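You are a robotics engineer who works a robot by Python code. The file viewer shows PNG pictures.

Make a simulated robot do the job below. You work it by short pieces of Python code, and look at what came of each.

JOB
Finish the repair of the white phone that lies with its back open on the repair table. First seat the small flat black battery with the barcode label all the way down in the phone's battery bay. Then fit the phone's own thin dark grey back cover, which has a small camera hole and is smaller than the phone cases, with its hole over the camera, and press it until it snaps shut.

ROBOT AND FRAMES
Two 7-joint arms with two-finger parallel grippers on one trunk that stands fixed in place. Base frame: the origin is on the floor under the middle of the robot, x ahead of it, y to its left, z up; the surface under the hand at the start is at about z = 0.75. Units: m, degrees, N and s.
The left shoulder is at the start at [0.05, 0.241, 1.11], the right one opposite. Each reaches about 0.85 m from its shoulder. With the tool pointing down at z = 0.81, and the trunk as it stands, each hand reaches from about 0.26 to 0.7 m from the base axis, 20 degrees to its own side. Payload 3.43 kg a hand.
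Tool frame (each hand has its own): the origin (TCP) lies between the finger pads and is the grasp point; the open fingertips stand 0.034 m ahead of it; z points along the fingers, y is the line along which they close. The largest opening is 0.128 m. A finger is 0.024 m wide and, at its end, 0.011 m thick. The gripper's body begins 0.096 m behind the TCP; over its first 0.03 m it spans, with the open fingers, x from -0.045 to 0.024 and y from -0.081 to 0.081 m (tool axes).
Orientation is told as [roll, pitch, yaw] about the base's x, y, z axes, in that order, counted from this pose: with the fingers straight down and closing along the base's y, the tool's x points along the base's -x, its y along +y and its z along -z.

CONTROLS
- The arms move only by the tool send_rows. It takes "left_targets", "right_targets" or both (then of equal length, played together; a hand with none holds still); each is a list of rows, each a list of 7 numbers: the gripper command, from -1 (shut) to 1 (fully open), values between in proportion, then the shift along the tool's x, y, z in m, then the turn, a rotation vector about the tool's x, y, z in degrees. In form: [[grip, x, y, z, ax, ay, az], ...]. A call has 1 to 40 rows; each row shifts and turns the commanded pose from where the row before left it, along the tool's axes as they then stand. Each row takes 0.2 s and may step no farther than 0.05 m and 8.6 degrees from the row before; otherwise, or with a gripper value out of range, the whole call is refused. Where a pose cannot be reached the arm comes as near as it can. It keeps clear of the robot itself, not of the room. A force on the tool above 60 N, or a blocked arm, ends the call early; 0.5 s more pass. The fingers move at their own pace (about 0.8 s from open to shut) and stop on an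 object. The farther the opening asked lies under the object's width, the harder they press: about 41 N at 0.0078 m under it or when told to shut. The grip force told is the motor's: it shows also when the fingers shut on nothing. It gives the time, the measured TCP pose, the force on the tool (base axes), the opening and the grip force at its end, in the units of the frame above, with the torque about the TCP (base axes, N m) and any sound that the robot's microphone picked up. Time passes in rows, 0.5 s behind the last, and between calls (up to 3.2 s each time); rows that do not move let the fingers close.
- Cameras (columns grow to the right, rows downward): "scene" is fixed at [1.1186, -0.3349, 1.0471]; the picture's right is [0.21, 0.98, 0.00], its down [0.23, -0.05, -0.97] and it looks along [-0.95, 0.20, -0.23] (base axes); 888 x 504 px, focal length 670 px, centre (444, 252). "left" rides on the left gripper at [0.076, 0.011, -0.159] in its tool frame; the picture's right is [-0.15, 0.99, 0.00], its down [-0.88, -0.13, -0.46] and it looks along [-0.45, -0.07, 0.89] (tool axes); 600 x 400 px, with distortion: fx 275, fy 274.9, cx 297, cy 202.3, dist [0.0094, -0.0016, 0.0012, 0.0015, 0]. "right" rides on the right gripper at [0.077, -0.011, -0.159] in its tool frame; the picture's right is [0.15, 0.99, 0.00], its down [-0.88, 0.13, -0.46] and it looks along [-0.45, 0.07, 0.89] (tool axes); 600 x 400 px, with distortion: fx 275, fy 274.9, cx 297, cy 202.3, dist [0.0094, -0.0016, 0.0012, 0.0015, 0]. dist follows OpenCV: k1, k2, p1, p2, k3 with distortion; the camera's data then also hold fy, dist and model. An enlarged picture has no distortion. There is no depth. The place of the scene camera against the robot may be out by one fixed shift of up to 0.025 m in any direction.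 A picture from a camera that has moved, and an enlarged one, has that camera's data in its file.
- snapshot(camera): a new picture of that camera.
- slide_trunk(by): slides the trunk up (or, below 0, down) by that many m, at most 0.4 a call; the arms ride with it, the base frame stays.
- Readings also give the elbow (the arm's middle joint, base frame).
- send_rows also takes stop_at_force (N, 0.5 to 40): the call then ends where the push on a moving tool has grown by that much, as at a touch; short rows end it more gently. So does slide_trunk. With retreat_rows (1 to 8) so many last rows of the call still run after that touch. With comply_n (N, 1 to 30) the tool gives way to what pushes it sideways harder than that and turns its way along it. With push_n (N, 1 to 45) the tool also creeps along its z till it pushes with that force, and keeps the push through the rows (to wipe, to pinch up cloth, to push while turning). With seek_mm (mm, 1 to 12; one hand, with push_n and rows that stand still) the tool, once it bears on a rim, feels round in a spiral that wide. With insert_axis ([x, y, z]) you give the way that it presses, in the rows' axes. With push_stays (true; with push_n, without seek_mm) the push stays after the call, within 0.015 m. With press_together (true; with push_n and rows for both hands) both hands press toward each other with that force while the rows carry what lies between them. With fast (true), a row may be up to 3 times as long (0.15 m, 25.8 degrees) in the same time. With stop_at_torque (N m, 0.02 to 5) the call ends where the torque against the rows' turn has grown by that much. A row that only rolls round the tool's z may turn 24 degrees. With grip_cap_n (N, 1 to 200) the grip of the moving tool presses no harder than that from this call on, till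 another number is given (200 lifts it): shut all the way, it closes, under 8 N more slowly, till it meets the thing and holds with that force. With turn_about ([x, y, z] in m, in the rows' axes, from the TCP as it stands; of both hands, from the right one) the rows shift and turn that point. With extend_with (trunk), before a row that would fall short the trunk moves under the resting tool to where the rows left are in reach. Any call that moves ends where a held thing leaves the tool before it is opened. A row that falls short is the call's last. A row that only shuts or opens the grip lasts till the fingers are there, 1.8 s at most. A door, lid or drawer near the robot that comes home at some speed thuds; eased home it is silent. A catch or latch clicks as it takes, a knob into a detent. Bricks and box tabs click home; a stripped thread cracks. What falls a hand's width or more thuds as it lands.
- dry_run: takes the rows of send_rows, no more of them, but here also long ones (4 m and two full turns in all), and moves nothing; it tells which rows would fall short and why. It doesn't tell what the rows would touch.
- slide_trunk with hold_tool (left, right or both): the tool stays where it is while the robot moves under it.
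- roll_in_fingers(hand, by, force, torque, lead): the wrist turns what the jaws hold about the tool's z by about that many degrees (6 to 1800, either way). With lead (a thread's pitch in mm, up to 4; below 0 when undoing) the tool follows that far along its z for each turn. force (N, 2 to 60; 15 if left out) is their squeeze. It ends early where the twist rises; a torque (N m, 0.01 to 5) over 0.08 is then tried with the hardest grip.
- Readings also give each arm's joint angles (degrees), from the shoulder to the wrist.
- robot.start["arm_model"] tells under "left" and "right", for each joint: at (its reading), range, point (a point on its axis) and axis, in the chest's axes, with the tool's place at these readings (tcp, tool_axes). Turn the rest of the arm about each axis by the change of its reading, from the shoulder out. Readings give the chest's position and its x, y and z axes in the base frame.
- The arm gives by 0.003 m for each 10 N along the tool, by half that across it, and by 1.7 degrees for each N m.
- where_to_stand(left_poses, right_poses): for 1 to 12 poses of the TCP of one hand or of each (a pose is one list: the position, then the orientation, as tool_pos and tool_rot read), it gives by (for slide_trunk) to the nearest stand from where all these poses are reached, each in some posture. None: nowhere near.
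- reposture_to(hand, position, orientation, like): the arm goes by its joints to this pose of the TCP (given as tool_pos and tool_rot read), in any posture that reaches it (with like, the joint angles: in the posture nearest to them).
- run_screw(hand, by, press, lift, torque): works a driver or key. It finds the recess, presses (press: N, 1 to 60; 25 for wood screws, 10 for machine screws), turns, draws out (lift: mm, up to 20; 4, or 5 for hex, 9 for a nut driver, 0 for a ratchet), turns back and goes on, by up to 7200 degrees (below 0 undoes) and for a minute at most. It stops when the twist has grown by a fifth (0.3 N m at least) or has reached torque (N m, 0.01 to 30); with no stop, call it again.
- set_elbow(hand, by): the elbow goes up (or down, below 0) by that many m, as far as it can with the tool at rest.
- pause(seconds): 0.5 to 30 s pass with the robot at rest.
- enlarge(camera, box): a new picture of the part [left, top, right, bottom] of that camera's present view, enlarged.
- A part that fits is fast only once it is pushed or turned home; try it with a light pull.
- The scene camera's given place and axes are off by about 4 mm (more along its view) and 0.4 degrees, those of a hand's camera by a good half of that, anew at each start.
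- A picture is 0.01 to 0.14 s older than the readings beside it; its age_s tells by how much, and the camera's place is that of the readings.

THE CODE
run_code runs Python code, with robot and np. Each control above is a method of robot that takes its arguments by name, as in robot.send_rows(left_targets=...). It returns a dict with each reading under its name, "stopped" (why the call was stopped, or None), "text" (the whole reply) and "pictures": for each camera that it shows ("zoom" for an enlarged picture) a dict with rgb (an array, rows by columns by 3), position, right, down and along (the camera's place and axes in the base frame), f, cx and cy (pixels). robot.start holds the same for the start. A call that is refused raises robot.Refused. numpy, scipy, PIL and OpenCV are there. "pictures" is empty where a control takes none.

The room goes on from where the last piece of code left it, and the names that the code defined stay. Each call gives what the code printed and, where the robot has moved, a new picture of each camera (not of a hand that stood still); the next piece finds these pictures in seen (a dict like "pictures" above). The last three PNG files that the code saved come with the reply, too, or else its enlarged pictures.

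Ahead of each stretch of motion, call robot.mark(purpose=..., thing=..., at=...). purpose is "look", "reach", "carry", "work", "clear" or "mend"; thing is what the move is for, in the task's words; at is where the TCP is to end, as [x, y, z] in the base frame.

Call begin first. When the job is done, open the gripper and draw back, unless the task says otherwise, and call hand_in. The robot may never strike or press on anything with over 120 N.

Request:
begin()

```text
The code runs in /workdir/runs/start0.
t: 0.0
left_tool_pos: [0.4405, 0.001, 1.074]
left_tool_rot: [0.0, -0.1, 0.1]
left_wrist_force: [0.3, -0.2, 0.0]
left_ft_torque: [-0.02, 0.0, 0.0]
left_opening: 0.1279
left_finger_force: 0.2
left_joint angles: [121.1, 9.3, -95.7, 77.8, -59.9, 96.1, -111.4]
left_elbow: [0.3154, 0.2748, 1.2681]
right_tool_pos: [0.3806, -0.3784, 1.0337]
right_tool_rot: [0.0, 0.0, 0.0]
right_wrist_force: [0.8, -0.5, -0.3]
right_ft_torque: [0.0, 0.0, 0.04]
right_opening: 0.1277
right_finger_force: 0.1
right_joint angles: [-12.8, 121.9, 23.1, 108.0, -58.2, 87.5, -152.6]
right_elbow: [0.1064, -0.4972, 1.2739]
trunk travel left (down, up): [-0.282, 0.119]
chest position: [-0.0008, 0.0009, 1.1099]
chest axes: [[1.0, 0.0, 0.0], [0.0, 1.0, 0.0], [0.0, 0.0, 1.0]]
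at 0 s; pictures: scene, right, left
```

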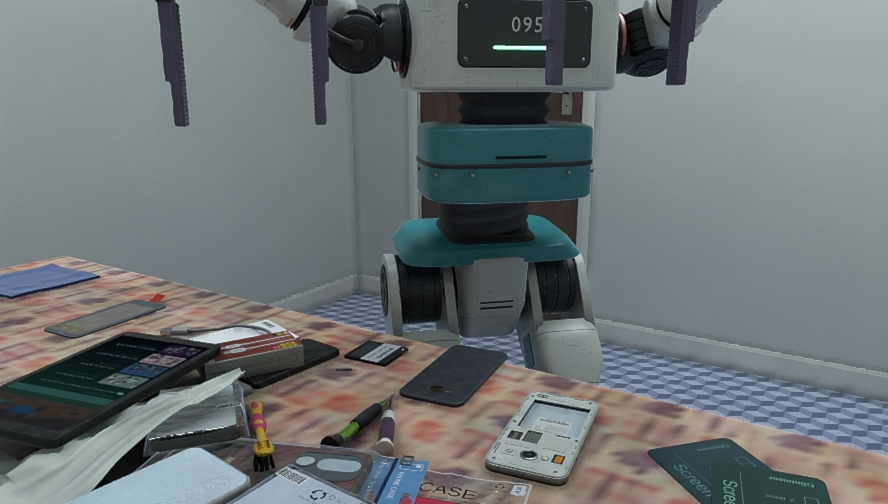

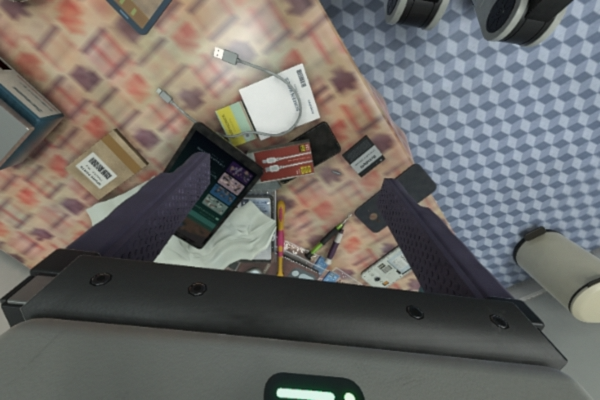

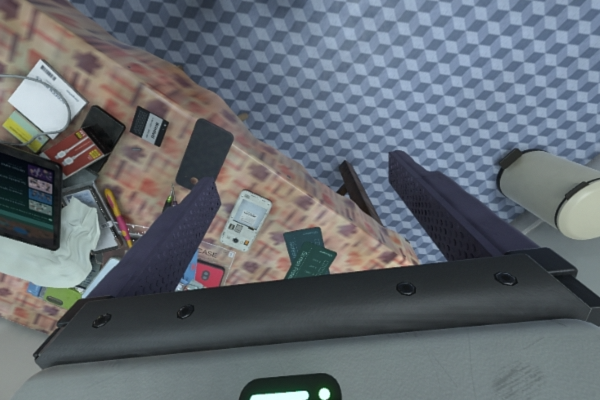

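```python
import numpy as np, cv2, json
from PIL import Image
S=robot.start
print(S.keys())
for k,p in S['pictures'].items():
    print(k,{a:b for a,b in p.items() if a!='rgb'})
print(S['arm_model'])
z1=robot.enlarge(camera='scene',box=[470,380,620,495])
z2=robot.enlarge(camera='scene',box=[330,325,520,420])
z3=robot.enlarge(camera='left',box=[200,175,290,265])
for z in (z1,z2,z3):
    print(z['text']); print({a:b for a,b in z['pictures']['zoom'].items() if a!='rgb'}, z['pictures']['zoom']['rgb'].shape)
```

```text
dict_keys(['stopped', 'text', 't', 'left_tool_pos', 'left_tool_rot', 'left_wrist_force', 'left_ft_torque', 'left_opening', 'left_finger_force', 'left_joint angles', 'left_elbow', 'right_tool_pos', 'right_tool_rot', 'right_wrist_force', 'right_ft_torque', 'right_opening', 'right_finger_force', 'right_joint angles', 'right_elbow', 'trunk travel left (down, up)', 'chest position', 'chest axes', 'pictures', 'arm_model'])
scene {'position': array([ 1.1186, -0.3349,  1.0471]), 'right': array([0.2057, 0.9786, 0.    ]), 'down': array([ 0.2298, -0.0483, -0.972 ]), 'along': array([-0.9512,  0.2   , -0.2349]), 'f': 669.8, 'cx': 444.0, 'cy': 252.0, 'age_s': 0.107}
right {'position': array([ 0.3056, -0.387 ,  1.1935]), 'right': array([-0.1452,  0.9895,  0.0012]), 'down': array([0.8799, 0.1286, 0.4574]), 'along': array([ 0.4525,  0.0675, -0.8892]), 'f': 275.0, 'cx': 297.0, 'cy': 202.3, 'fy': 274.9, 'dist': array([ 0.0094, -0.0016,  0.0012,  0.0015,  0.    ]), 'model': 'radial', 'age_s': 0.038}
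left {'position': array([0.3648, 0.0112, 1.2329]), 'right': array([ 0.1459,  0.9893, -0.001 ]), 'down': array([ 0.8806, -0.1294,  0.456 ]), 'along': array([ 0.451 , -0.0674, -0.89  ]), 'f': 275.0, 'cx': 297.0, 'cy': 202.3, 'fy': 274.9, 'dist': array([ 0.0094, -0.0016,  0.0012,  0.0015,  0.    ]), 'model': 'radial', 'age_s': 0.025}
{'left': {'at': [121.12, 9.29, -95.71, 77.77, -59.88, 96.07, -111.44], 'range': [[-66.0, 170.0], [-23.0, 147.0], [-147.0, 147.0], [2.0, 144.0], [-164.0, 164.0], [-115.0, 115.0], [-172.0, 172.0]], 'point': [[0.05, 0.1768, 0.0], [0.05, 0.2412, 0.0], [0.1286, 0.2562, 0.0474], [0.3157, 0.2716, 0.1581], [0.3663, 0.19, 0.1782], [0.4405, 0.0012, 0.1998], [0.4405, 0.0012, 0.1448]], 'axis': [[0.0, -1.0, 0.0], [-0.5169, 0.0, 0.856], [-0.8448, -0.1614, -0.5101], [0.5006, 0.0982, -0.8601], [-0.3636, 0.9255, -0.1059], [0.9308, 0.3657, 0.0], [0.0, 0.0001, 1.0]], 'slides': [False, False, False, False, False, False, False], 'tcp': [0.4405, 0.0012, -0.0362], 'tool_axes': [[-1.0, -0.0002, 0.0], [-0.0002, 1.0, -0.0001], [0.0, -0.0001, -1.0]]}, 'right': {'at': [-12.78, 121.86, 23.11, 107.98, -58.16, 87.51, -152.62], 'range': [[-66.0, 170.0], [-23.0, 147.0], [-147.0, 147.0], [2.0, 144.0], [-164.0, 164.0], [-115.0, 115.0], [-172.0, 172.0]], 'point': [[0.05, -0.1767, 0.0], [0.05, -0.2411, 0.0], [0.0609, -0.3201, 0.0479], [0.1056, -0.5003, 0.162], [0.199, -0.4711, 0.1684], [0.38, -0.3774, 0.1596], [0.38, -0.3774, 0.1046]], 'axis': [[0.0, -1.0, 0.0], [-0.9752, 0.0, 0.2212], [0.1168, -0.8493, 0.5148], [-0.21, 0.4855, 0.8486], [0.8872, 0.4593, -0.0432], [-0.4597, 0.8881, -0.0002], [0.0003, -0.0001, -1.0]], 'slides': [False, False, False, False, False, False, False], 'tcp': [0.3801, -0.3774, -0.0764], 'tool_axes': [[-1.0, 0.0002, -0.0003], [0.0002, 1.0, -0.0001], [0.0003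, -0.0001, -1.0]]}}
4.38 times; it has an f, cx and cy of its own
{'position': array([ 1.1186, -0.3349,  1.0471]), 'right': array([0.2057, 0.9786, 0.    ]), 'down': array([ 0.2298, -0.0483, -0.972 ]), 'along': array([-0.9512,  0.2   , -0.2349]), 'f': 2935.3, 'cx': 1.4, 'cy': -561.0, 'age_s': 0.107} (504, 888, 3)
4.67 times; it has an f, cx and cy of its own
{'position': array([ 1.1186, -0.3349,  1.0471]), 'right': array([0.2057, 0.9786, 0.    ]), 'down': array([ 0.2298, -0.0483, -0.972 ]), 'along': array([-0.9512,  0.2   , -0.2349]), 'f': 3130.3, 'cx': 532.8, 'cy': -311.2, 'age_s': 0.107} (504, 888, 3)
4.40 times; it has an f, cx and cy of its own
{'position': array([0.3648, 0.0112, 1.2329]), 'right': array([ 0.1459,  0.9893, -0.001 ]), 'down': array([ 0.8806, -0.1294,  0.456 ]), 'along': array([ 0.451 , -0.0674, -0.89  ]), 'f': 1208.9, 'cx': 528.8, 'cy': 120.4, 'age_s': 0.025} (396, 600, 3)
at 0 s; pictures: 002_zoom.png, 003_zoom.png, 004_zoom.png
```

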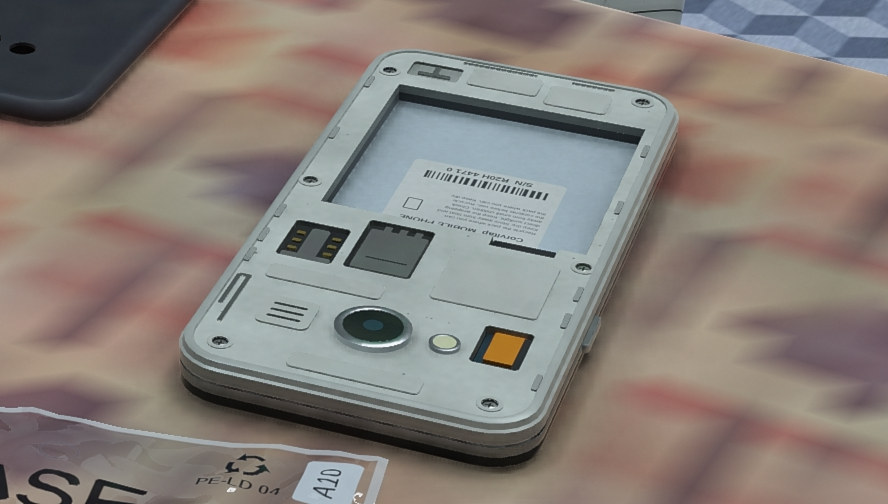

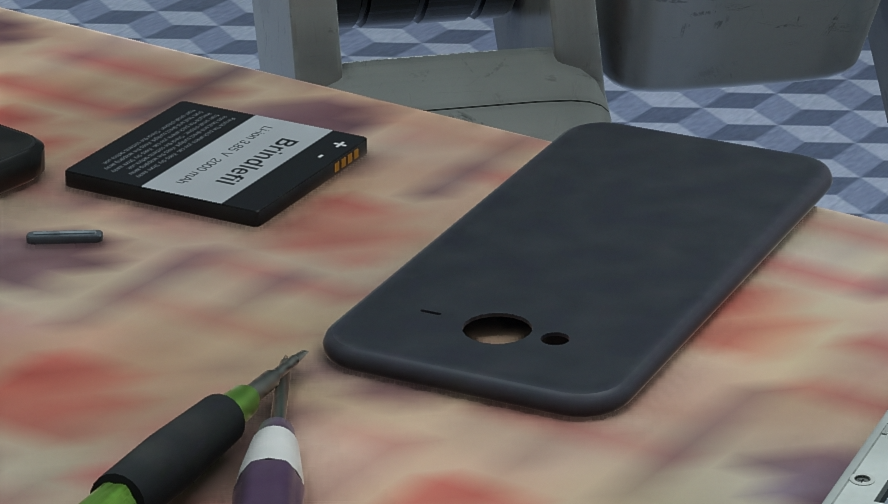

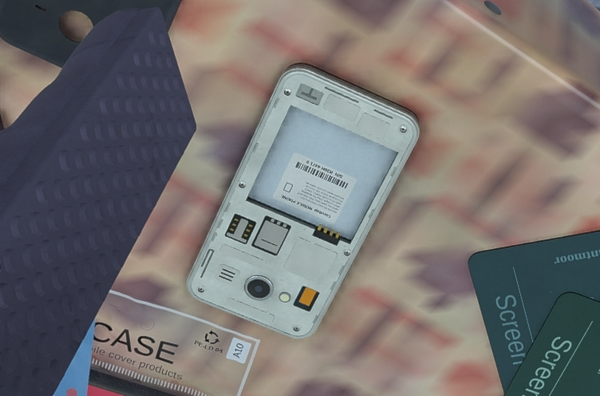

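```python
import os
Z={}
def zoom(cam,box,name=None):
    r=robot.enlarge(camera=cam,box=[int(round(b)) for b in box]); p=r['pictures']['zoom']
    if name: Z[name]=p
    return p
Z['s_phone']=z1['pictures']['zoom'];Z['s_bc']=z2['pictures']['zoom'];Z['l_phone']=z3['pictures']['zoom']
zoom('left',[112,95,187,155],'l_bat')
zoom('right',[325,125,400,185],'r_bat')
zoom('left',[160,105,260,205],'l_cov')
print(os.getcwd(), os.listdir('.'))
```

```text
/workdir/runs/start0 ['now.json', '.link', '.new', '.mark', '.shown', 'printed.txt', 'pics']
at 0 s; pictures: 005_zoom.png, 006_zoom.png, 007_zoom.png
```

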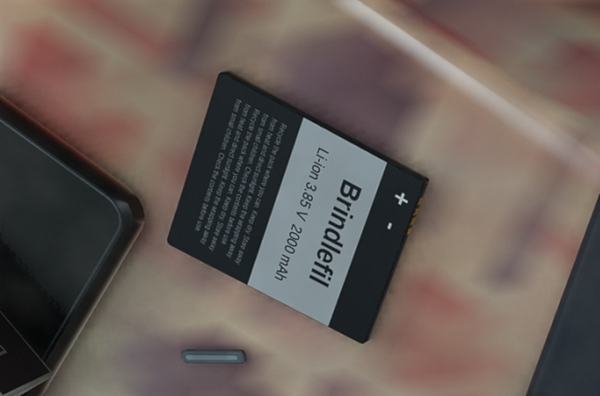

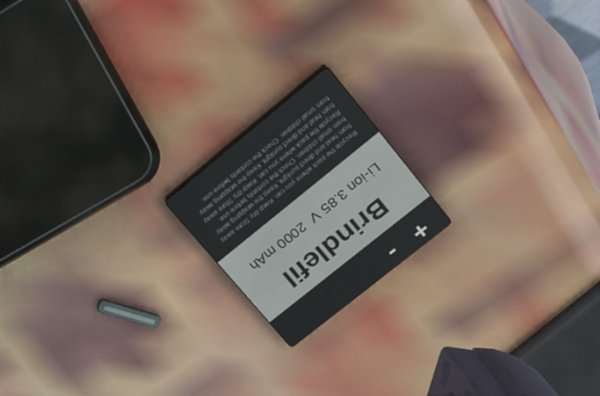

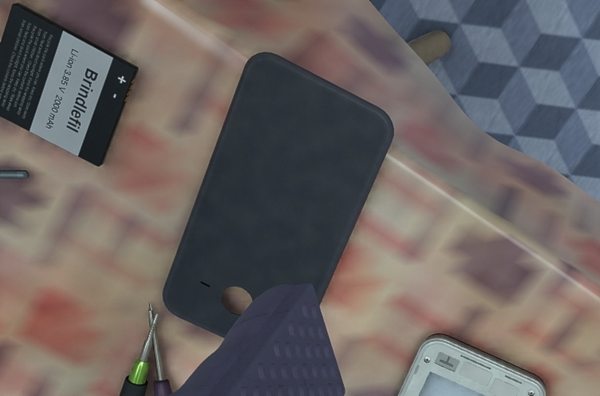

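```python
zoom('right',[0,0,300,200])
zoom('right',[150,130,420,310])
zoom('left',[0,130,300,330])
```

```text
at 0 s; pictures: 008_zoom.png, 009_zoom.png, 010_zoom.png
```

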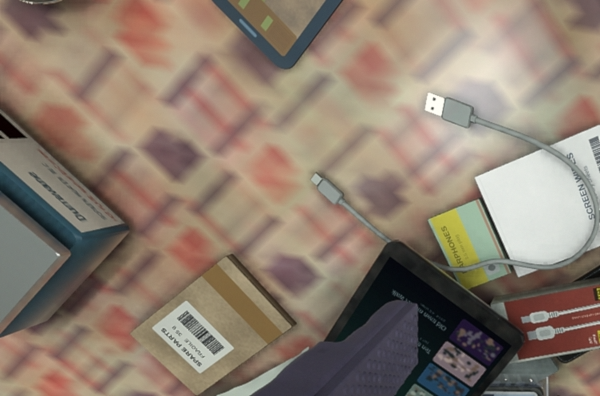

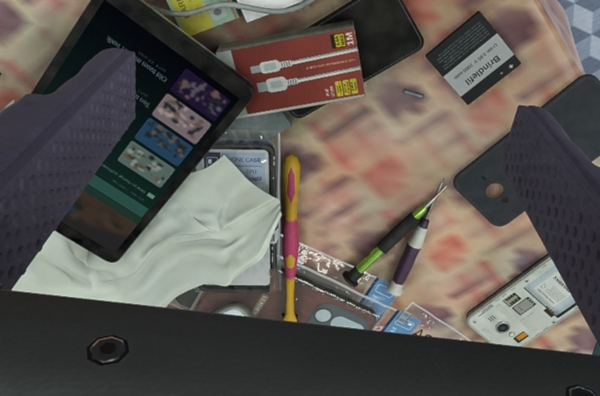

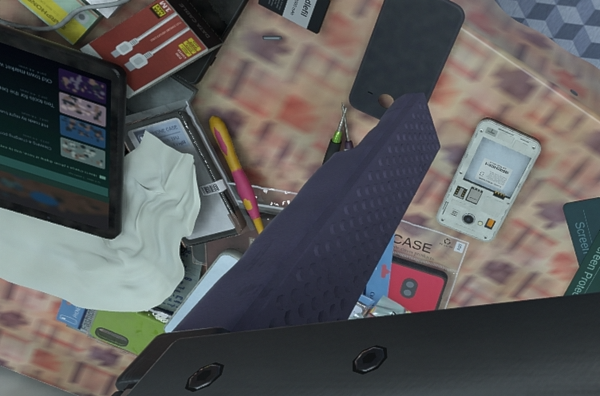

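```python
zoom('scene',[330,325,430,382],'s_bat')
zoom('left',[212,183,282,258],'l_phone2')
zoom('right',[345,225,435,295],'r_phone')
```

```text
at 0 s; pictures: 011_zoom.png, 012_zoom.png, 013_zoom.png
```

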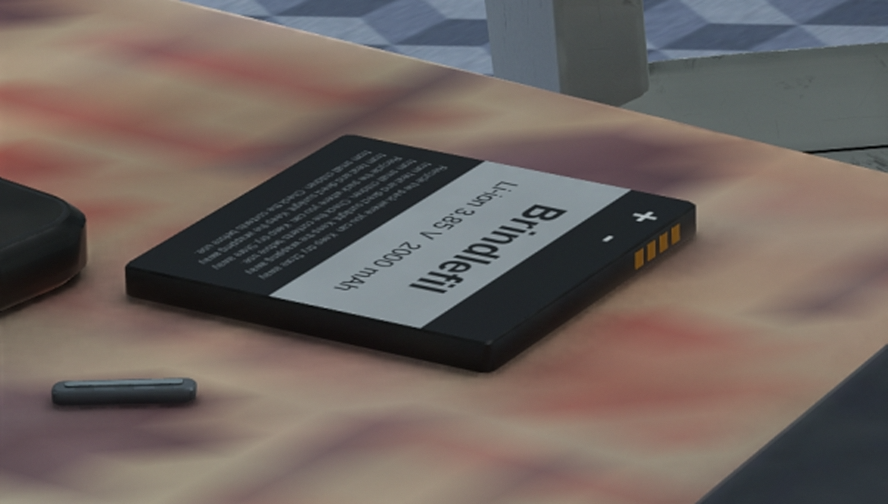

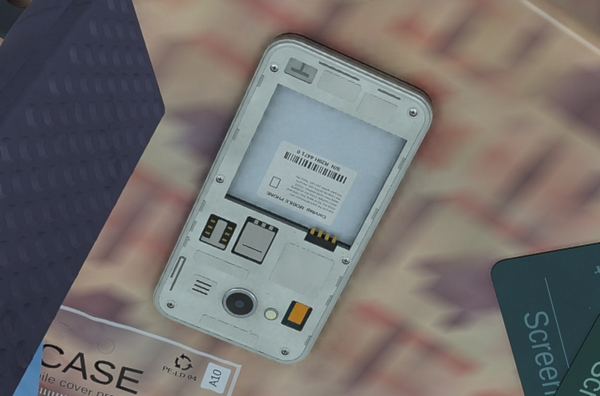

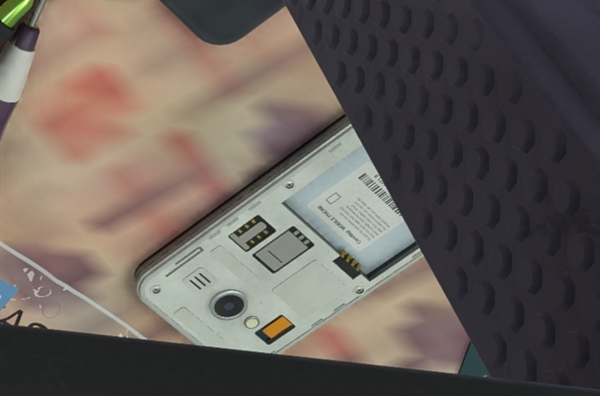

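```python
np.set_printoptions(precision=4,suppress=True)
def ray(p,u,v):
    if 'dist' in p and p.get('dist') is not None:
        K=np.array([[p['f'],0,p['cx']],[0,p.get('fy',p['f']),p['cy']],[0,0,1]])
        x,y=cv2.undistortPoints(np.array([[[u,v]]],float),K,np.array(p['dist']))[0,0]
    else:
        x=(u-p['cx'])/p['f'];y=(v-p['cy'])/p['f']
    d=np.array(p['along'])+x*np.array(p['right'])+y*np.array(p['down'])
    return np.array(p['position']),d/np.linalg.norm(d)
def onz(p,u,v,z):
    o,d=ray(p,u,v); return o+d*(z-o[2])/d[2]
def proj(p,X):
    X=np.array(X,float)-p['position']
    z=X@p['along']; return np.stack([p['cx']+p['f']*(X@p['right'])/z,p['cy']+p['f']*(X@p['down'])/z],-1)
def tri(obs):
    A=np.zeros((3,3));b=np.zeros(3);R=[]
    for p,(u,v) in obs:
        o,d=ray(p,u,v);M=np.eye(3)-np.outer(d,d);A+=M;b+=M@o;R.append((o,M))
    X=np.linalg.solve(A,b)
    return X,[round(float(np.linalg.norm(M@(X-o)))*1000,1) for o,M in R]
L=[(221,71),(428,177),(363,343),(166,242)]
Rr=[(326,65),(452,222),(292,347),(164,201)]
Sc=[(349,134),(696,203),(491,344),(125,264)]
B=[]
for l,r,s in zip(L,Rr,Sc):
    X,e=tri([(Z['l_bat'],l),(Z['r_bat'],r)]);B.append(X)
    print(X,e, tri([(Z['l_bat'],l),(Z['r_bat'],r),(Z['s_bat'],s)]))
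B=np.array(B)
for i in range(4):
    d=B[(i+1)%4]-B[i];print(np.linalg.norm(d),np.degrees(np.arctan2(d[1],d[0])))
print('phone')
for l,r,s in [((239,302),(228,305),(373,325)),((170,304),(156,290),(219,341)),((220,179),(289,185),(310,179)),((345,261),(359,290),(582,267))]:
    print(tri([(Z['l_phone2'],l),(Z['r_phone'],r)]), tri([(Z['l_phone2'],l),(Z['r_phone'],r),(Z['s_phone'],s)]))
```

```text
[ 0.3922 -0.2613  0.7532] [1.4, 1.4] (array([ 0.3902, -0.2638,  0.763 ]), [7.2, 1.6, 7.0])
[ 0.4256 -0.2194  0.7528] [2.0, 2.0] (array([ 0.4227, -0.2227,  0.7629]), [7.8, 2.3, 7.2])
[ 0.4642 -0.2515  0.7545] [1.7, 1.7] (array([ 0.4612, -0.254 ,  0.7629]), [6.8, 1.6, 6.6])
[ 0.4309 -0.2929  0.7539] [1.6, 1.6] (array([ 0.4284, -0.295 ,  0.7629]), [7.1, 1.4, 7.1])
0.05356846936123368 51.53347430864198
0.05027398900433477 -39.64669607841364
0.05316209470575027 -128.83173450393176
0.04990629115565494 140.81523652168994
phone
(array([ 0.6757, -0.165 ,  0.7601]), [1.9, 1.9]) (array([ 0.6694, -0.1676,  0.7675]), [5.8, 2.3, 4.8])
(array([ 0.6731, -0.1925,  0.7594]), [1.9, 1.9]) (array([ 0.6672, -0.1951,  0.7664]), [6.0, 2.1, 5.3])
(array([ 0.6204, -0.1585,  0.7591]), [1.8, 1.8]) (array([ 0.6146, -0.1615,  0.7671]), [6.2, 2.2, 5.2])
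(array([ 0.6629, -0.1194,  0.7595]), [1.6, 1.6]) (array([ 0.6566, -0.1225,  0.767 ]), [5.5, 2.3, 4.5])
at 0 s; pictures: none, as the robot has not moved
```

```python
def ortho(p,c,z,half,yaw=0,res=0.0002,name=None,grid=0.01):
    # top view: image up = +a (heading yaw), image left = +b
    n=int(2*half/res); t=np.radians(yaw); a=np.array([np.cos(t),np.sin(t),0]);b=np.array([-np.sin(t),np.cos(t),0])
    jj,ii=np.meshgrid(np.arange(n),np.arange(n))
    X=np.array([c[0],c[1],z])+(half-ii*res)[...,None]*a+(half-jj*res)[...,None]*b
    uv=proj(p,X).astype(np.float32)
    im=cv2.remap(np.ascontiguousarray(p['rgb']),uv[...,0],uv[...,1],cv2.INTER_CUBIC)
    if name:
        o=im.copy()
        if grid:
            for k in np.arange(-int(half/grid),int(half/grid)+1):
                q=int(round((half-k*grid)/res))
                cv2.line(o,(q,0),(q,8),(255,255,0),1);cv2.line(o,(0,q),(8,q),(255,255,0),1)
                cv2.putText(o,str(int(round(k*grid*1000))),(q-8,20),0,0.35,(255,255,0));cv2.putText(o,str(int(round(k*grid*1000))),(10,q+4),0,0.35,(255,255,0))
        Image.fromarray(o).save(name)
    return im
bay=np.array([onz(Z['l_phone2'],*q,0.759) for q in [(280,84),(410,141),(352,247),(226,194)]])
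print(bay,bay.mean(0))
for i in range(4):
    d=bay[(i+1)%4]-bay[i];print(np.linalg.norm(d),np.degrees(np.arctan2(d[1],d[0])))
cv_=np.array([onz(Z['l_cov'],*q,0.753) for q in [(252,45),(400,112),(160,308),(237,301)]])
print(cv_)
ortho(Z['l_phone2'],(0.636,-0.135),0.759,0.08,yaw=-38,name='a.png')
ortho(Z['l_cov'],(0.50,-0.17),0.753,0.08,yaw=-33,name='b.png');
```

```text
[[ 0.5826 -0.126   0.759 ]
 [ 0.6128 -0.0837  0.759 ]
 [ 0.6554 -0.115   0.759 ]
 [ 0.6252 -0.1572  0.759 ]] [ 0.619  -0.1205  0.759 ]
0.05198399308508758 54.52783131223375
0.05286978066627807 -36.24357272952093
0.051996402691839166 -125.61721179121047
0.05273833158912669 143.74120222026826
[[ 0.422  -0.1672  0.753 ]
 [ 0.459  -0.1116  0.753 ]
 [ 0.5333 -0.2484  0.753 ]
 [ 0.5352 -0.2108  0.753 ]]
at 0 s; pictures: a.png, b.png
```

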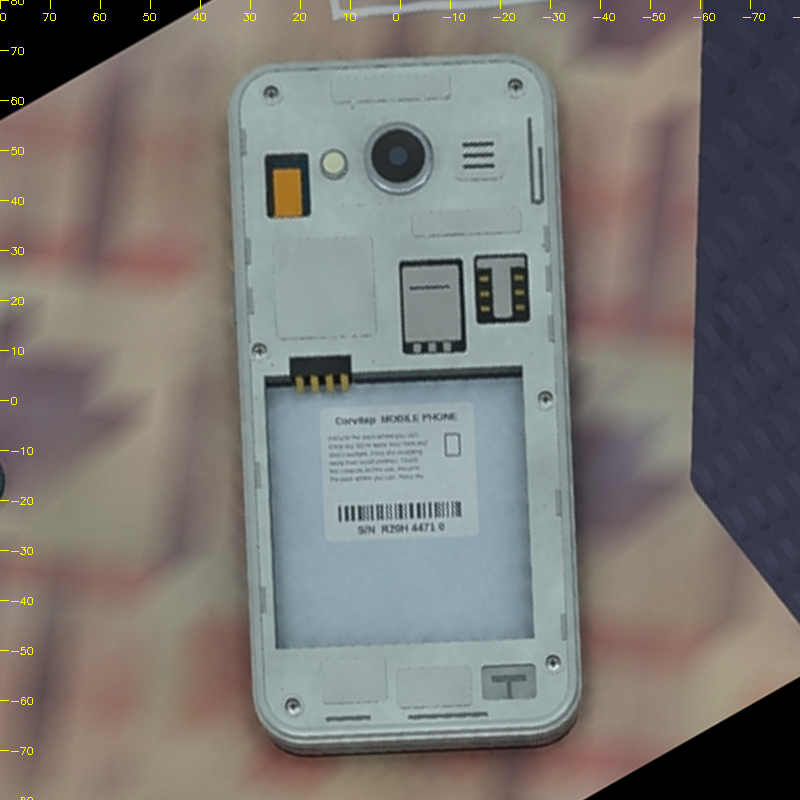

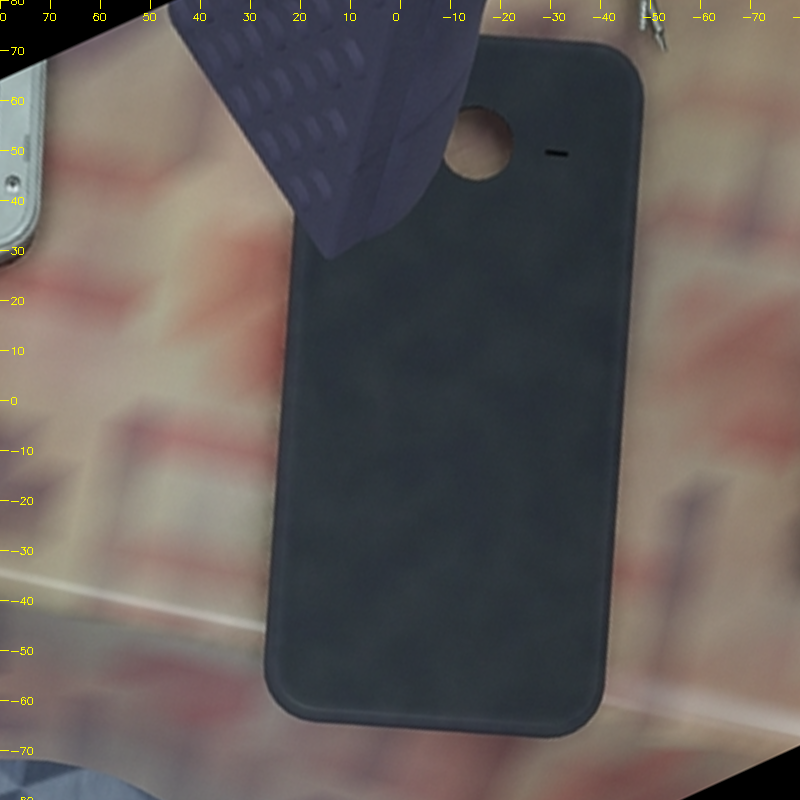

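```python
from scipy.spatial.transform import Rotation as Rot, Slerp
R0=np.diag([-1.,1,-1])
def Rm(rpy): return Rot.from_euler('xyz',rpy,degrees=True).as_matrix()@R0
def rpy(R): return Rot.from_matrix(R@R0.T).as_euler('xyz',degrees=True)
last=dict(S)
def cur(h='right'): return np.array(last[h+'_tool_pos'],float),Rm(last[h+'_tool_rot'])
def g(op): return float(np.clip(op/0.128*2-1,-1,1))
def rows_from(poses,grips,start=None):
    p,R=start if start is not None else cur()
    rows=[]
    for (q,Q),gr in zip(poses,grips):
        rows.append([float(gr)]+list(map(float,R.T@(np.array(q)-p)))+list(map(float,Rot.from_matrix(R.T@Q).as_rotvec(degrees=True))))
        p,R=np.array(q),Q
    return rows
bc=B.mean(0)
for ya in (51.3,-38.7):
    poses=[([bc[0],bc[1],0.83],Rm([0,0,ya])),([bc[0],bc[1],0.785],Rm([0,0,ya])),([bc[0],bc[1],0.83],Rm([0,0,ya])),([0.619,-0.1205,0.83],Rm([0,0,ya-87])),([0.619,-0.1205,0.793],Rm([0,0,ya-87])),([0.636,-0.135,0.79],Rm([0,0,-35.7])),([0.66,-0.152,0.79],Rm([0,0,-35.7])),([0.68,-0.167,0.79],Rm([0,0,-35.7]))]
    print(ya,robot.dry_run(right_targets=rows_from(poses,[0]*len(poses)))['text'])
print(onz(Z['r_bat'],98,304,0.752),onz(Z['r_bat'],160,322,0.752))
print([onz(Z['r_bat'],*q,0.754) for q in Rr])
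ortho(zoom('right',[305,110,425,190]),bc,0.754,0.07,yaw=51.3,name='a.png');
```

```text
51.3 right hand would fall short: row 1, 2, 3, 4, 5, 6, 7, 8 (row 1: joint 1, 7 at its end (1 is at the shoulder); short by 0.02 m and 5.0 degrees; no clear posture reaches the last pose from here; it does with the tool turned by [5.0, -30.0, 0.0] degrees about the base axes; with extend_with the robot looks for a place from which the rows are in reach)
-38.7 right hand would fall short: row 4, 5, 6, 7, 8 (row 4: joint 1, 2 at its end (1 is at the shoulder); short by 0.158 m and 58.0 degrees; no clear posture reaches the last pose from here; it does with the tool turned by [5.0, -30.0, 0.0] degrees about the base axes; with extend_with the robot looks for a place from which the rows are in reach)
[ 0.4625 -0.3035  0.752 ] [ 0.465  -0.2866  0.752 ]
[array([ 0.3935, -0.2617,  0.754 ]), array([ 0.4273, -0.22  ,  0.754 ]), array([ 0.4661, -0.2515,  0.754 ]), array([ 0.4325, -0.2931,  0.754 ])]
at 0 s; pictures: scene, a.png
```

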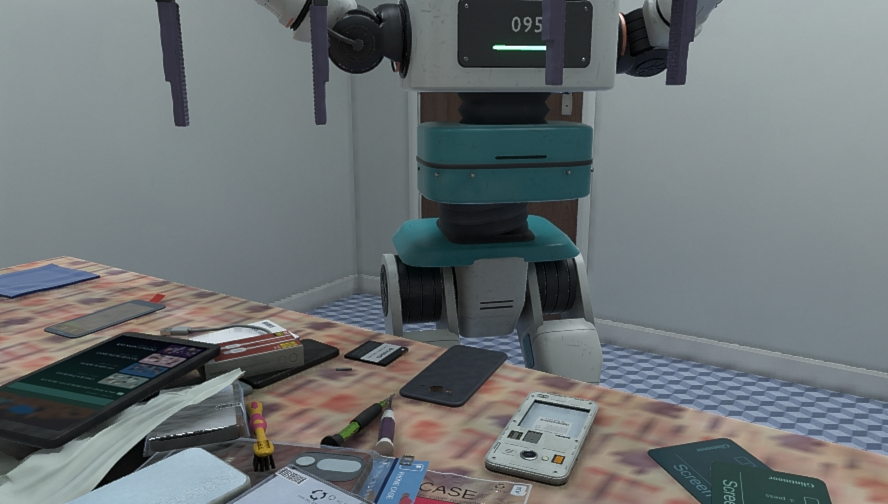

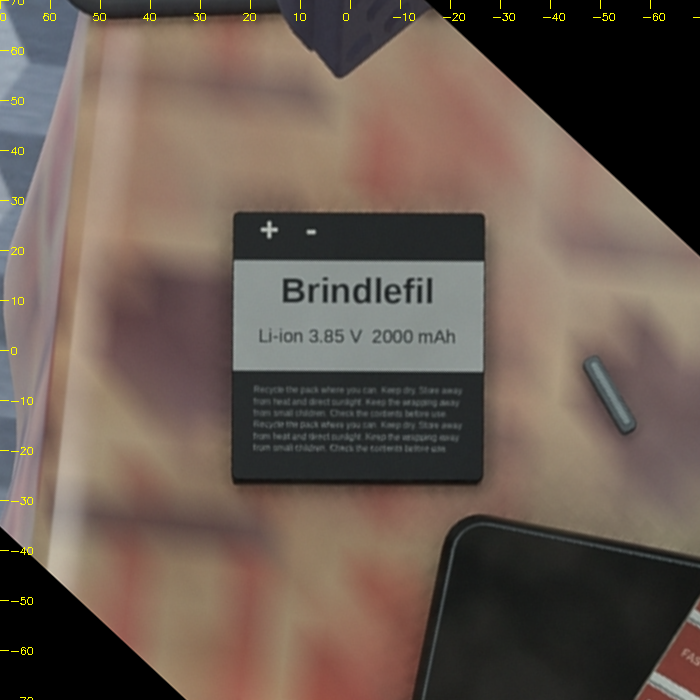

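```python
from scipy.optimize import least_squares
AM=S['arm_model']
def fk(h,q,chest=(-0.0008,0.0009,1.1099)):
    m=AM[h];R=np.eye(3);t=np.zeros(3);pts=[]
    for i in range(7):
        a=np.array(m['axis'][i]);a=a/np.linalg.norm(a);p=np.array(m['point'][i])
        pts.append(R@p+t+chest)
        Ri=Rot.from_rotvec(a*np.radians(q[i]-m['at'][i])).as_matrix()
        t=t+R@(p-Ri@p);R=R@Ri
    return R@np.array(m['tcp'])+t+chest,R@np.array(m['tool_axes']).T,np.array(pts)
def ik(h,p,R,q0,chest=(-0.0008,0.0009,1.1099),w=1e-5):
    rg=np.array(AM[h]['range'])
    def f(q):
        a,Q,_=fk(h,q,chest)
        return np.r_[a-p,0.2*Rot.from_matrix(Q@R.T).as_rotvec(),w*0.1*(q-q0)]
    r=least_squares(f,np.clip(q0,rg[:,0]+1,rg[:,1]-1),bounds=(rg[:,0],rg[:,1]),max_nfev=60)
    return r.x,np.linalg.norm(r.fun[:6])
rng=np.random.default_rng(0)
def sols(h,p,R,n=25,**k):
    rg=np.array(AM[h]['range']);out=[]
    for i in range(n):
        q,e=ik(h,np.array(p),R,rng.uniform(rg[:,0],rg[:,1]),**k)
        if e<5e-4: out.append(q)
    return sorted(out,key=lambda q:q[0])
for p,ya in [([0.429,-0.256,0.785],51.3),([0.619,-0.12,0.793],-35.7)]:
    print(p,ya)
    for q in sols('right',p,Rm([0,0,ya]),40): print(np.round(q),fk('right',q)[2][3])
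for ya in (51.3,-38.7,-128.7,141.3):
    print(ya,robot.where_to_stand(right_poses=[[0.429,-0.256,0.785,0,0,ya],[0.619,-0.12,0.793,0,0,ya-87]])['text'])
```

```text
[0.429, -0.256, 0.785] 51.3
[-63. 139.  37. 108. 101. -52.   2.] [ 0.2717 -0.4355  1.204 ]
[  33.   37.  -30.  108. -129.  115.  167.] [ 0.2027 -0.4169  0.9056]
[  33.   37.  -30.  108. -129.  115.  167.] [ 0.2027 -0.4169  0.9056]
[  33.   37.  -30.  108. -129.  115.  167.] [ 0.2027 -0.4169  0.9057]
[  33.   37.  -30.  108.   51. -115.  -13.] [ 0.2028 -0.4175  0.9061]
[  36.   40.  -35.  108.   55. -111.  -10.] [ 0.206  -0.4321  0.9225]
[  37.   42.  -37.  108.   57. -110.   -9.] [ 0.2074 -0.4376  0.9296]
[  38.   43.  -39.  108. -122.  109.  172.] [ 0.2083 -0.4407  0.9338]
[  39.   43.  -39.  108.   58. -108.   -8.] [ 0.2088 -0.4423  0.9361]
[  48.   49.  -52.  108.   66. -101.   -3.] [ 0.2167 -0.4638  0.974 ]
[ 79.  55. -93. 108.  80. -81.   3.] [ 0.2391 -0.4833  1.0732]
[ 80.  55. -95. 108.  81. -80.   3.] [ 0.2398 -0.4832  1.0762]
[0.619, -0.12, 0.793] -35.7
[  62.  -12.   -1.   39.   -5. -102.   46.] [ 0.3264 -0.1746  0.9859]
[  62.  -16.    9.   39.  164.  101. -138.] [ 0.3235 -0.1589  0.9888]
[  63.  -17.   12.   39.  -18. -101.   41.] [ 0.323  -0.1558  0.9898]
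[  63.  -17.   14.   39.  -21. -101.   41.] [ 0.3224 -0.1523  0.991 ]
[  64.   -5.  -23.   39.   19. -101.   54.] [ 0.334  -0.2079  0.9901]
[ 64. -21.  26.  39. -33. -99.  37.] [ 0.3202 -0.1364  0.999 ]
[ 69.   3. -50.  39.  47. -96.  62.] [ 0.3443 -0.2413  1.0128]
[ 74.   6. -65.  39.  61. -92.  65.] [ 0.3492 -0.2529  1.0302]
[ 78.   7. -79.  39.  76. -87.  67.] [ 0.3536 -0.2597  1.0508]
[  79.    7.  -81.   39. -103.   86. -113.] [ 0.3539 -0.26    1.0528]
[  79.    7.  -82.   39. -102.   86. -113.] [ 0.3542 -0.2602  1.0542]
[  80.    7.  -85.   39.  -99.   85. -112.] [ 0.355  -0.2608  1.059 ]
[  81.    8.  -87.   39.  -97.   84. -112.] [ 0.3555 -0.261   1.0625]
[  86.    7. -101.   39.   96.  -79.   68.] [ 0.358  -0.2596  1.0824]
[  86.    7. -102.   39.  -83.   79. -112.] [ 0.3581 -0.2594  1.0832]
[  86.    7. -103.   39.  -82.   79. -112.] [ 0.3583 -0.2589  1.0854]
[  90.    6. -114.   39.  109.  -75.   67.] [ 0.3595 -0.2535  1.1015]
[  91.    5. -118.   39.  113.  -73.   66.] [ 0.3597 -0.2508  1.1069]
[  92.    5. -121.   39.  -64.   73. -114.] [ 0.3598 -0.2489  1.1102]
[  93.    4. -124.   39.  -61.   72. -115.] [ 0.3598 -0.2466  1.1139]
[  93.    4. -125.   39.  120.  -71.   65.] [ 0.3598 -0.2454  1.1157]
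[  94.    3. -130.   39.  -55.   70. -116.] [ 0.3597 -0.241   1.1213]
51.3 by: None
-38.7 by: None
-128.7 by: None
141.3 by: None
at 0 s; pictures: scene
```

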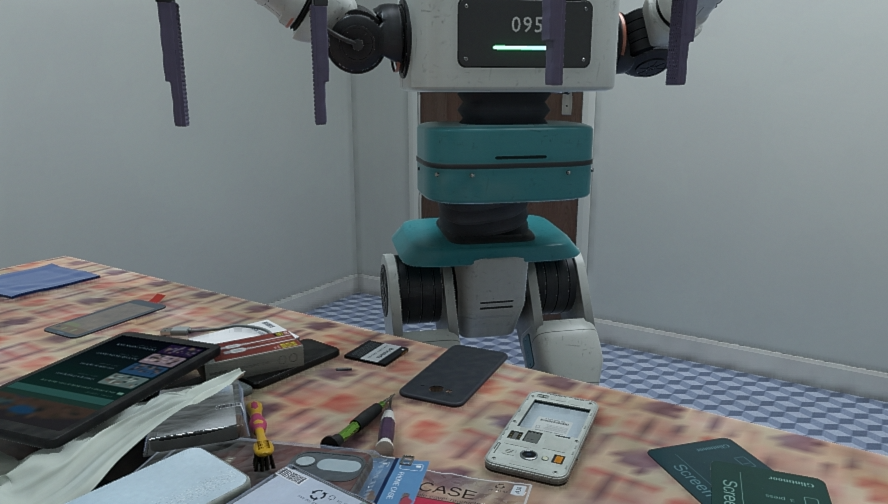

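```python
for p in ([0.429,-0.256,0.785,0,0,51.3],[0.429,-0.256,0.785,0,0,-38.7],[0.429,-0.256,0.785,0,0,-128.7],[0.619,-0.12,0.793,0,0,-35.7],[0.619,-0.12,0.793,0,0,-125.7],[0.619,-0.12,0.793,0,0,144.3],[0.60,-0.12,0.793,0,0,-35.7],[0.58,-0.12,0.793,0,0,-35.7],[0.636,-0.135,0.79,0,0,-35.7],[0.497,-0.18,0.785,0,0,-36.7]):
    print(p,'R',robot.where_to_stand(right_poses=[p])['text'],'| L',robot.where_to_stand(left_poses=[p])['text'])
```

```text
[0.429, -0.256, 0.785, 0, 0, 51.3] R by: 0.0 | L by: None
[0.429, -0.256, 0.785, 0, 0, -38.7] R by: 0.0 | L by: None
[0.429, -0.256, 0.785, 0, 0, -128.7] R by: 0.0 | L by: None
[0.619, -0.12, 0.793, 0, 0, -35.7] R by: None | L by: None
[0.619, -0.12, 0.793, 0, 0, -125.7] R by: None | L by: None
[0.619, -0.12, 0.793, 0, 0, 144.3] R by: None | L by: None
[0.6, -0.12, 0.793, 0, 0, -35.7] R by: -0.1 | L by: None
[0.58, -0.12, 0.793, 0, 0, -35.7] R by: -0.1 | L by: None
[0.636, -0.135, 0.79, 0, 0, -35.7] R by: None | L by: None
[0.497, -0.18, 0.785, 0, 0, -36.7] R by: 0.0 | L by: None
at 0 s; pictures: scene
```

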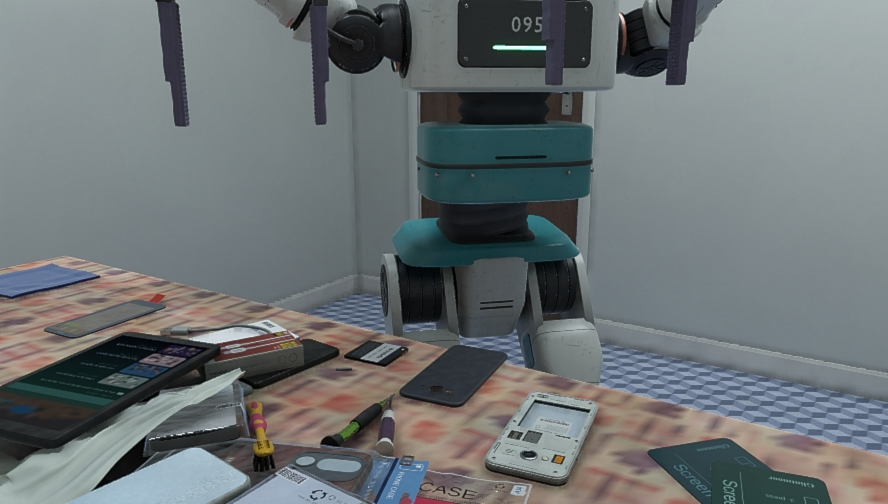

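```python
for q4 in (2,10,15,20,25,30,39):
    q=np.array([86,7,-101,q4,-83,79,-112.]);P=fk('right',q)[2];print(q4,np.linalg.norm(P[5]-P[1]))
for p in ([0.619,0.122,0.793],[0.636,0.137,0.79],[0.645,0.143,0.79],[0.66,0.154,0.79]):
    poses=[([0.5,0.18,0.83],Rm([0,0,35.7])),(p,Rm([0,0,35.7]))]
    print(p,robot.dry_run(left_targets=rows_from(poses,[0]*2,cur('left')))['text'])
zoom('scene',[140,60,350,140]);zoom('right',[365,160,440,210],'r_f1');zoom('right',[160,135,235,185],'r_f2');
```

```text
2 0.610646314555272
10 0.6112009630530562
15 0.6100354721721433
20 0.6077090575089578
25 0.6042261511438615
30 0.599593388508226
39 0.5883863399426994
[0.619, 0.122, 0.793] every row is in reach
[0.636, 0.137, 0.79] every row is in reach
[0.645, 0.143, 0.79] every row is in reach
[0.66, 0.154, 0.79] left hand would fall short: row 2 (row 2: the arm is stretched; short by 0.011 m and 0.0 degrees; no clear posture reaches the last pose from here; it does with the tool turned by [-2.0, -15.0, 0.0] degrees about the base axes; with extend_with the robot looks for a place from which the rows are in reach)
at 0 s; pictures: scene, 048_zoom.png, 049_zoom.png, 050_zoom.png
```

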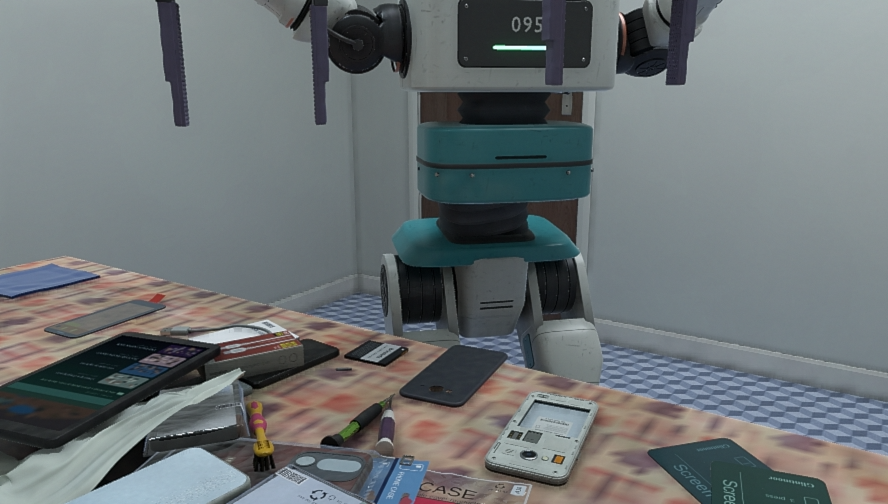

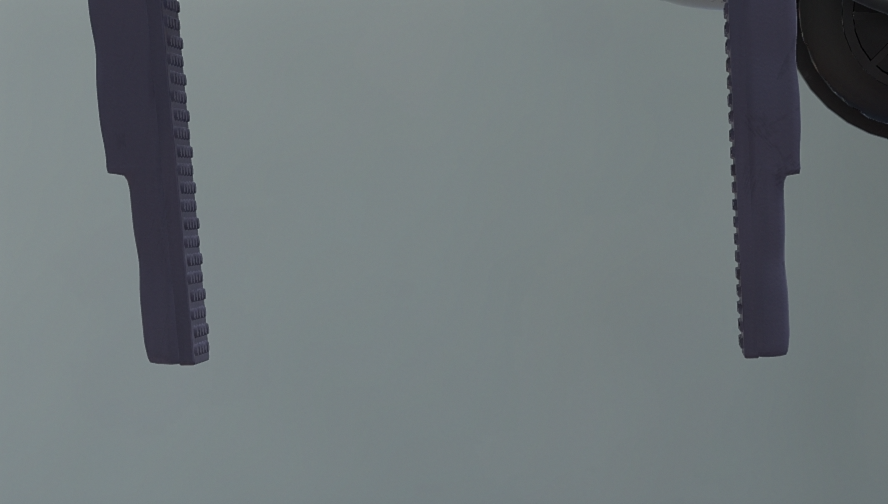

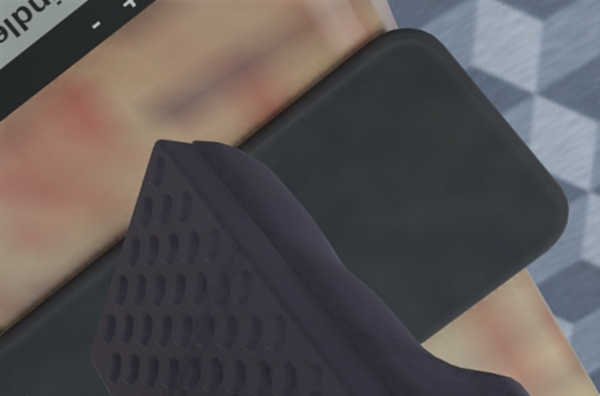

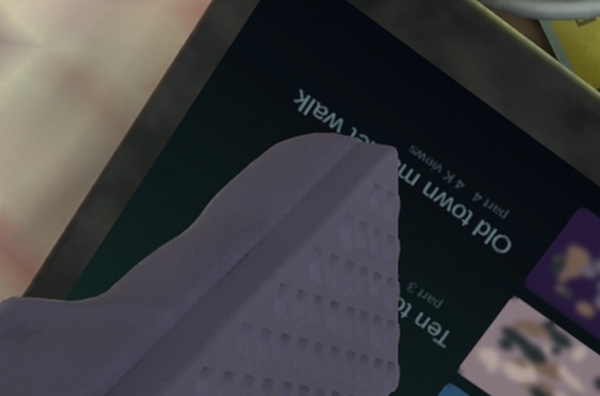

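```python
q0=np.array(S['right_joint angles'])
bc=np.array([0.4295,-0.2565])
hov=[bc[0],bc[1],0.87]
for seed in ([79,55,-93,108,-100,81,3],[95,55,-105,108,-90,81,3],[65,55,-70,108,-110,90,3]):
    q1,e=ik('right',np.array(hov),Rm([0,0,-128.8]),np.array(seed,float));print(np.round(q1,1),e,fk('right',q1)[2][3])
    for s in np.linspace(0,1,6):
        p,R,P=fk('right',q0+(q1-q0)*s);print('  ',p,np.round(rpy(R)),P[3])
p,R=cur()
for sx in(1,-1):
    print(proj(Z['r_f1'],p+R@[0.012*sx,0.0639,0.034]),proj(Z['r_f2'],p+R@[0.012*sx,-0.0639,0.034]))
```

```text
[ 87.4  56.4 -87.5 110.5 -91.2  90.8   2.8] 1.287926942135864e-07 [ 0.2371 -0.4875  1.1022]
   [ 0.3793 -0.3766  1.0334] [-0. -0. -0.] [ 0.1049 -0.4993  1.2721]
   [ 0.356  -0.4364  0.9941] [  6.   2. -41.] [ 0.0564 -0.5336  1.2119]
   [ 0.3538 -0.4292  0.9339] [  6.  12. -72.] [ 0.0549 -0.5494  1.1395]
   [ 0.3748 -0.373   0.8867] [ -2.  16. -96.] [ 0.0983 -0.5459  1.0843]
   [ 0.4025 -0.3031  0.8667] [  -8.   10. -113.] [ 0.1682 -0.5243  1.0692]
   [ 0.4295 -0.2565  0.87  ] [  -0.    0. -129.] [ 0.2371 -0.4875  1.1022]
[ 97.1  56.1 -99.6 110.5 -87.5  85.2   2.8] 6.4930374709696185e-09 [ 0.2375 -0.4865  1.1301]
   [ 0.3793 -0.3766  1.0334] [-0. -0. -0.] [ 0.1049 -0.4993  1.2721]
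   [ 0.3562 -0.4358  0.9924] [  7.   3. -41.] [ 0.0531 -0.534   1.2109]
   [ 0.3569 -0.4218  0.9303] [  7.  14. -72.] [ 0.0535 -0.5496  1.1375]
   [ 0.3799 -0.3575  0.8847] [ -2.  19. -96.] [ 0.1018 -0.5455  1.0863]
   [ 0.4051 -0.2875  0.8667] [  -8.   12. -113.] [ 0.1741 -0.5233  1.0821]
   [ 0.4295 -0.2565  0.87  ] [   0.    0. -129.] [ 0.2375 -0.4865  1.1301]
[ 70.8  54.3 -66.8 110.5 -97.9 100.7   2. ] 5.530753981314942e-09 [ 0.2369 -0.4811  1.0529]
   [ 0.3793 -0.3766  1.0334] [-0. -0. -0.] [ 0.1049 -0.4993  1.2721]
   [ 0.3559 -0.4363  0.9955] [  4.   2. -39.] [ 0.0622 -0.5339  1.2104]
   [ 0.3501 -0.4374  0.9377] [  3.   9. -70.] [ 0.0597 -0.5495  1.1371]
   [ 0.3678 -0.3918  0.8887] [ -3.  12. -95.] [ 0.0974 -0.5451  1.075 ]
   [ 0.3979 -0.323   0.8658] [  -7.    7. -113.] [ 0.1631 -0.5215  1.0436]
   [ 0.4295 -0.2565  0.87  ] [   0.    0. -129.] [ 0.2369 -0.4811  1.0529]
[127.3647  82.0956] [380.1196  87.6798]
[ 59.2416 307.0608] [380.6115 332.0354]
at 0 s; pictures: none, as the robot has not moved
```

```python
VIEWS={}
def grab(name,h='right',boxes=None):
    if boxes is None:
        boxes=[[x,y,x+150,y+100] for x in (0,112,225,337,450) for y in (0,90,180)]
    VIEWS[name]=dict(hand=h,pose=cur(h),q=list(last[h+'_joint angles']),tiles=[zoom(h,b) for b in boxes])
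grab('r0');grab('l0','left')
def upd(r,show=True):
    global last
    last={**last,**{k:v for k,v in r.items() if k!='pictures'}}
    if show: print('\n'.join(l for l in r['text'].split('\n') if not l.startswith('left_') and not l.startswith('chest axes')))
    return r
robot.mark(purpose='reach',thing='battery',at=[bc[0],bc[1],0.786])
q1,e=ik('right',np.array(hov),Rm([0,0,-128.8]),np.array([79,55,-93,108,-100,81,3.]))
r=upd(robot.reposture_to(hand='right',position=list(map(float,hov)),orientation=[0,0,-128.8],like=list(map(float,q1))))
Image.fromarray(zoom('right',[200,90,425,240])['rgb']).save('a.png')
```

```text
t: 3.9
right_tool_pos: [0.4312, -0.2568, 0.8697]
right_tool_rot: [-0.2, 0.1, -128.8]
right_wrist_force: [0.1, -0.1, -0.5]
right_ft_torque: [-0.02, 0.03, -0.01]
right_opening: 0.1277
right_finger_force: 0.0
right_joint angles: [86.9, 56.5, -87.3, 110.6, -91.5, 90.7, 2.9]
right_elbow: [0.2387, -0.4886, 1.1034]
trunk travel left (down, up): [-0.282, 0.119]
chest position: [0.0004, -0.0005, 1.1124]
at 4 s; pictures: scene, right, a.png
```

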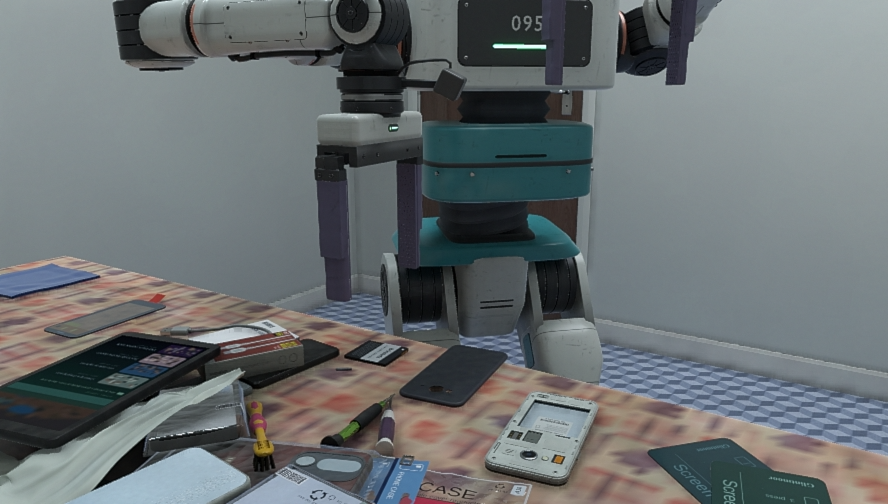

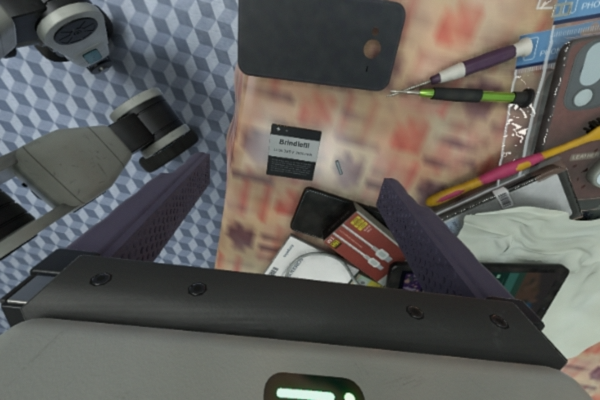

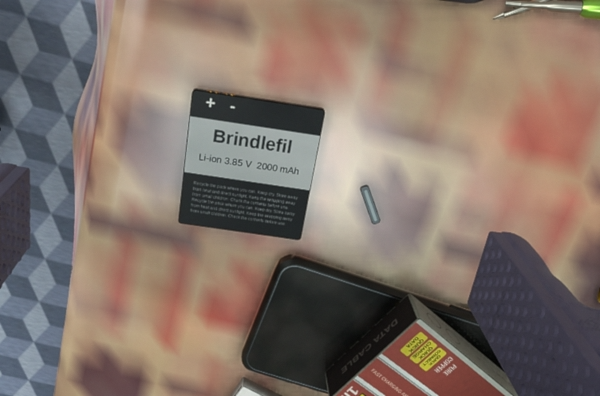

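```python
grab('r1')
zoom('right',[244,117,344,184],'r1_bat')
VIEWS['s']=dict(hand='scene',pose=None,tiles=[zoom('scene',[x,y,x+222,y+126]) for x in (150,330,500) for y in (300,378)])
def mosaic(name,c,half,z=0.752,res=0.0003,yaw=0):
    n=int(2*half/res);out=np.zeros((n,n,3),np.uint8);best=np.zeros((n,n))
    t=np.radians(yaw); a=np.array([np.cos(t),np.sin(t),0]);b=np.array([-np.sin(t),np.cos(t),0])
    jj,ii=np.meshgrid(np.arange(n),np.arange(n))
    X=np.array([c[0],c[1],z])+(half-ii*res)[...,None]*a+(half-jj*res)[...,None]*b
    for p in VIEWS[name]['tiles']:
        uv=proj(p,X).astype(np.float32);H,W=p['rgb'].shape[:2]
        m=np.minimum(np.minimum(uv[...,0],W-1-uv[...,0]),np.minimum(uv[...,1],H-6-uv[...,1]))
        im=cv2.remap(np.ascontiguousarray(p['rgb']),uv[...,0],uv[...,1],cv2.INTER_LINEAR)
        k=m>best;out[k]=im[k];best[k]=m[k]
    return out,X,best>2
for n in ('r0','r1'):
    p,R=VIEWS[n]['pose'];t=VIEWS[n]['tiles'][0]
    print(R.T@(t['position']-p),R.T@t['along'],R.T@t['right'])
print(fk('right',last['right_joint angles'],last['chest position'])[0])
ms=[mosaic(n,(0.52,-0.26),0.17,res=0.0006)[0] for n in ('r0','r1','l0','s')]
Image.fromarray(np.vstack([np.hstack(ms[:2]),np.hstack(ms[2:])])).save('a.png')
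ortho(Z['r1_bat'],bc,0.754,0.04,yaw=51.2,res=0.0001,name='b.png');
Image.fromarray(zoom('scene',[290,240,470,380],'s1')['rgb']).save('c.png')
```

```text
[ 0.075  -0.0086 -0.1598] [-0.4525  0.0675  0.8892] [ 0.1452  0.9895 -0.0012]
[ 0.0761 -0.0134 -0.1583] [-0.4496  0.0708  0.8904] [ 0.149   0.9888 -0.0034]
[ 0.43   -0.258   0.8704]
at 4 s; pictures: a.png, b.png, c.png
```

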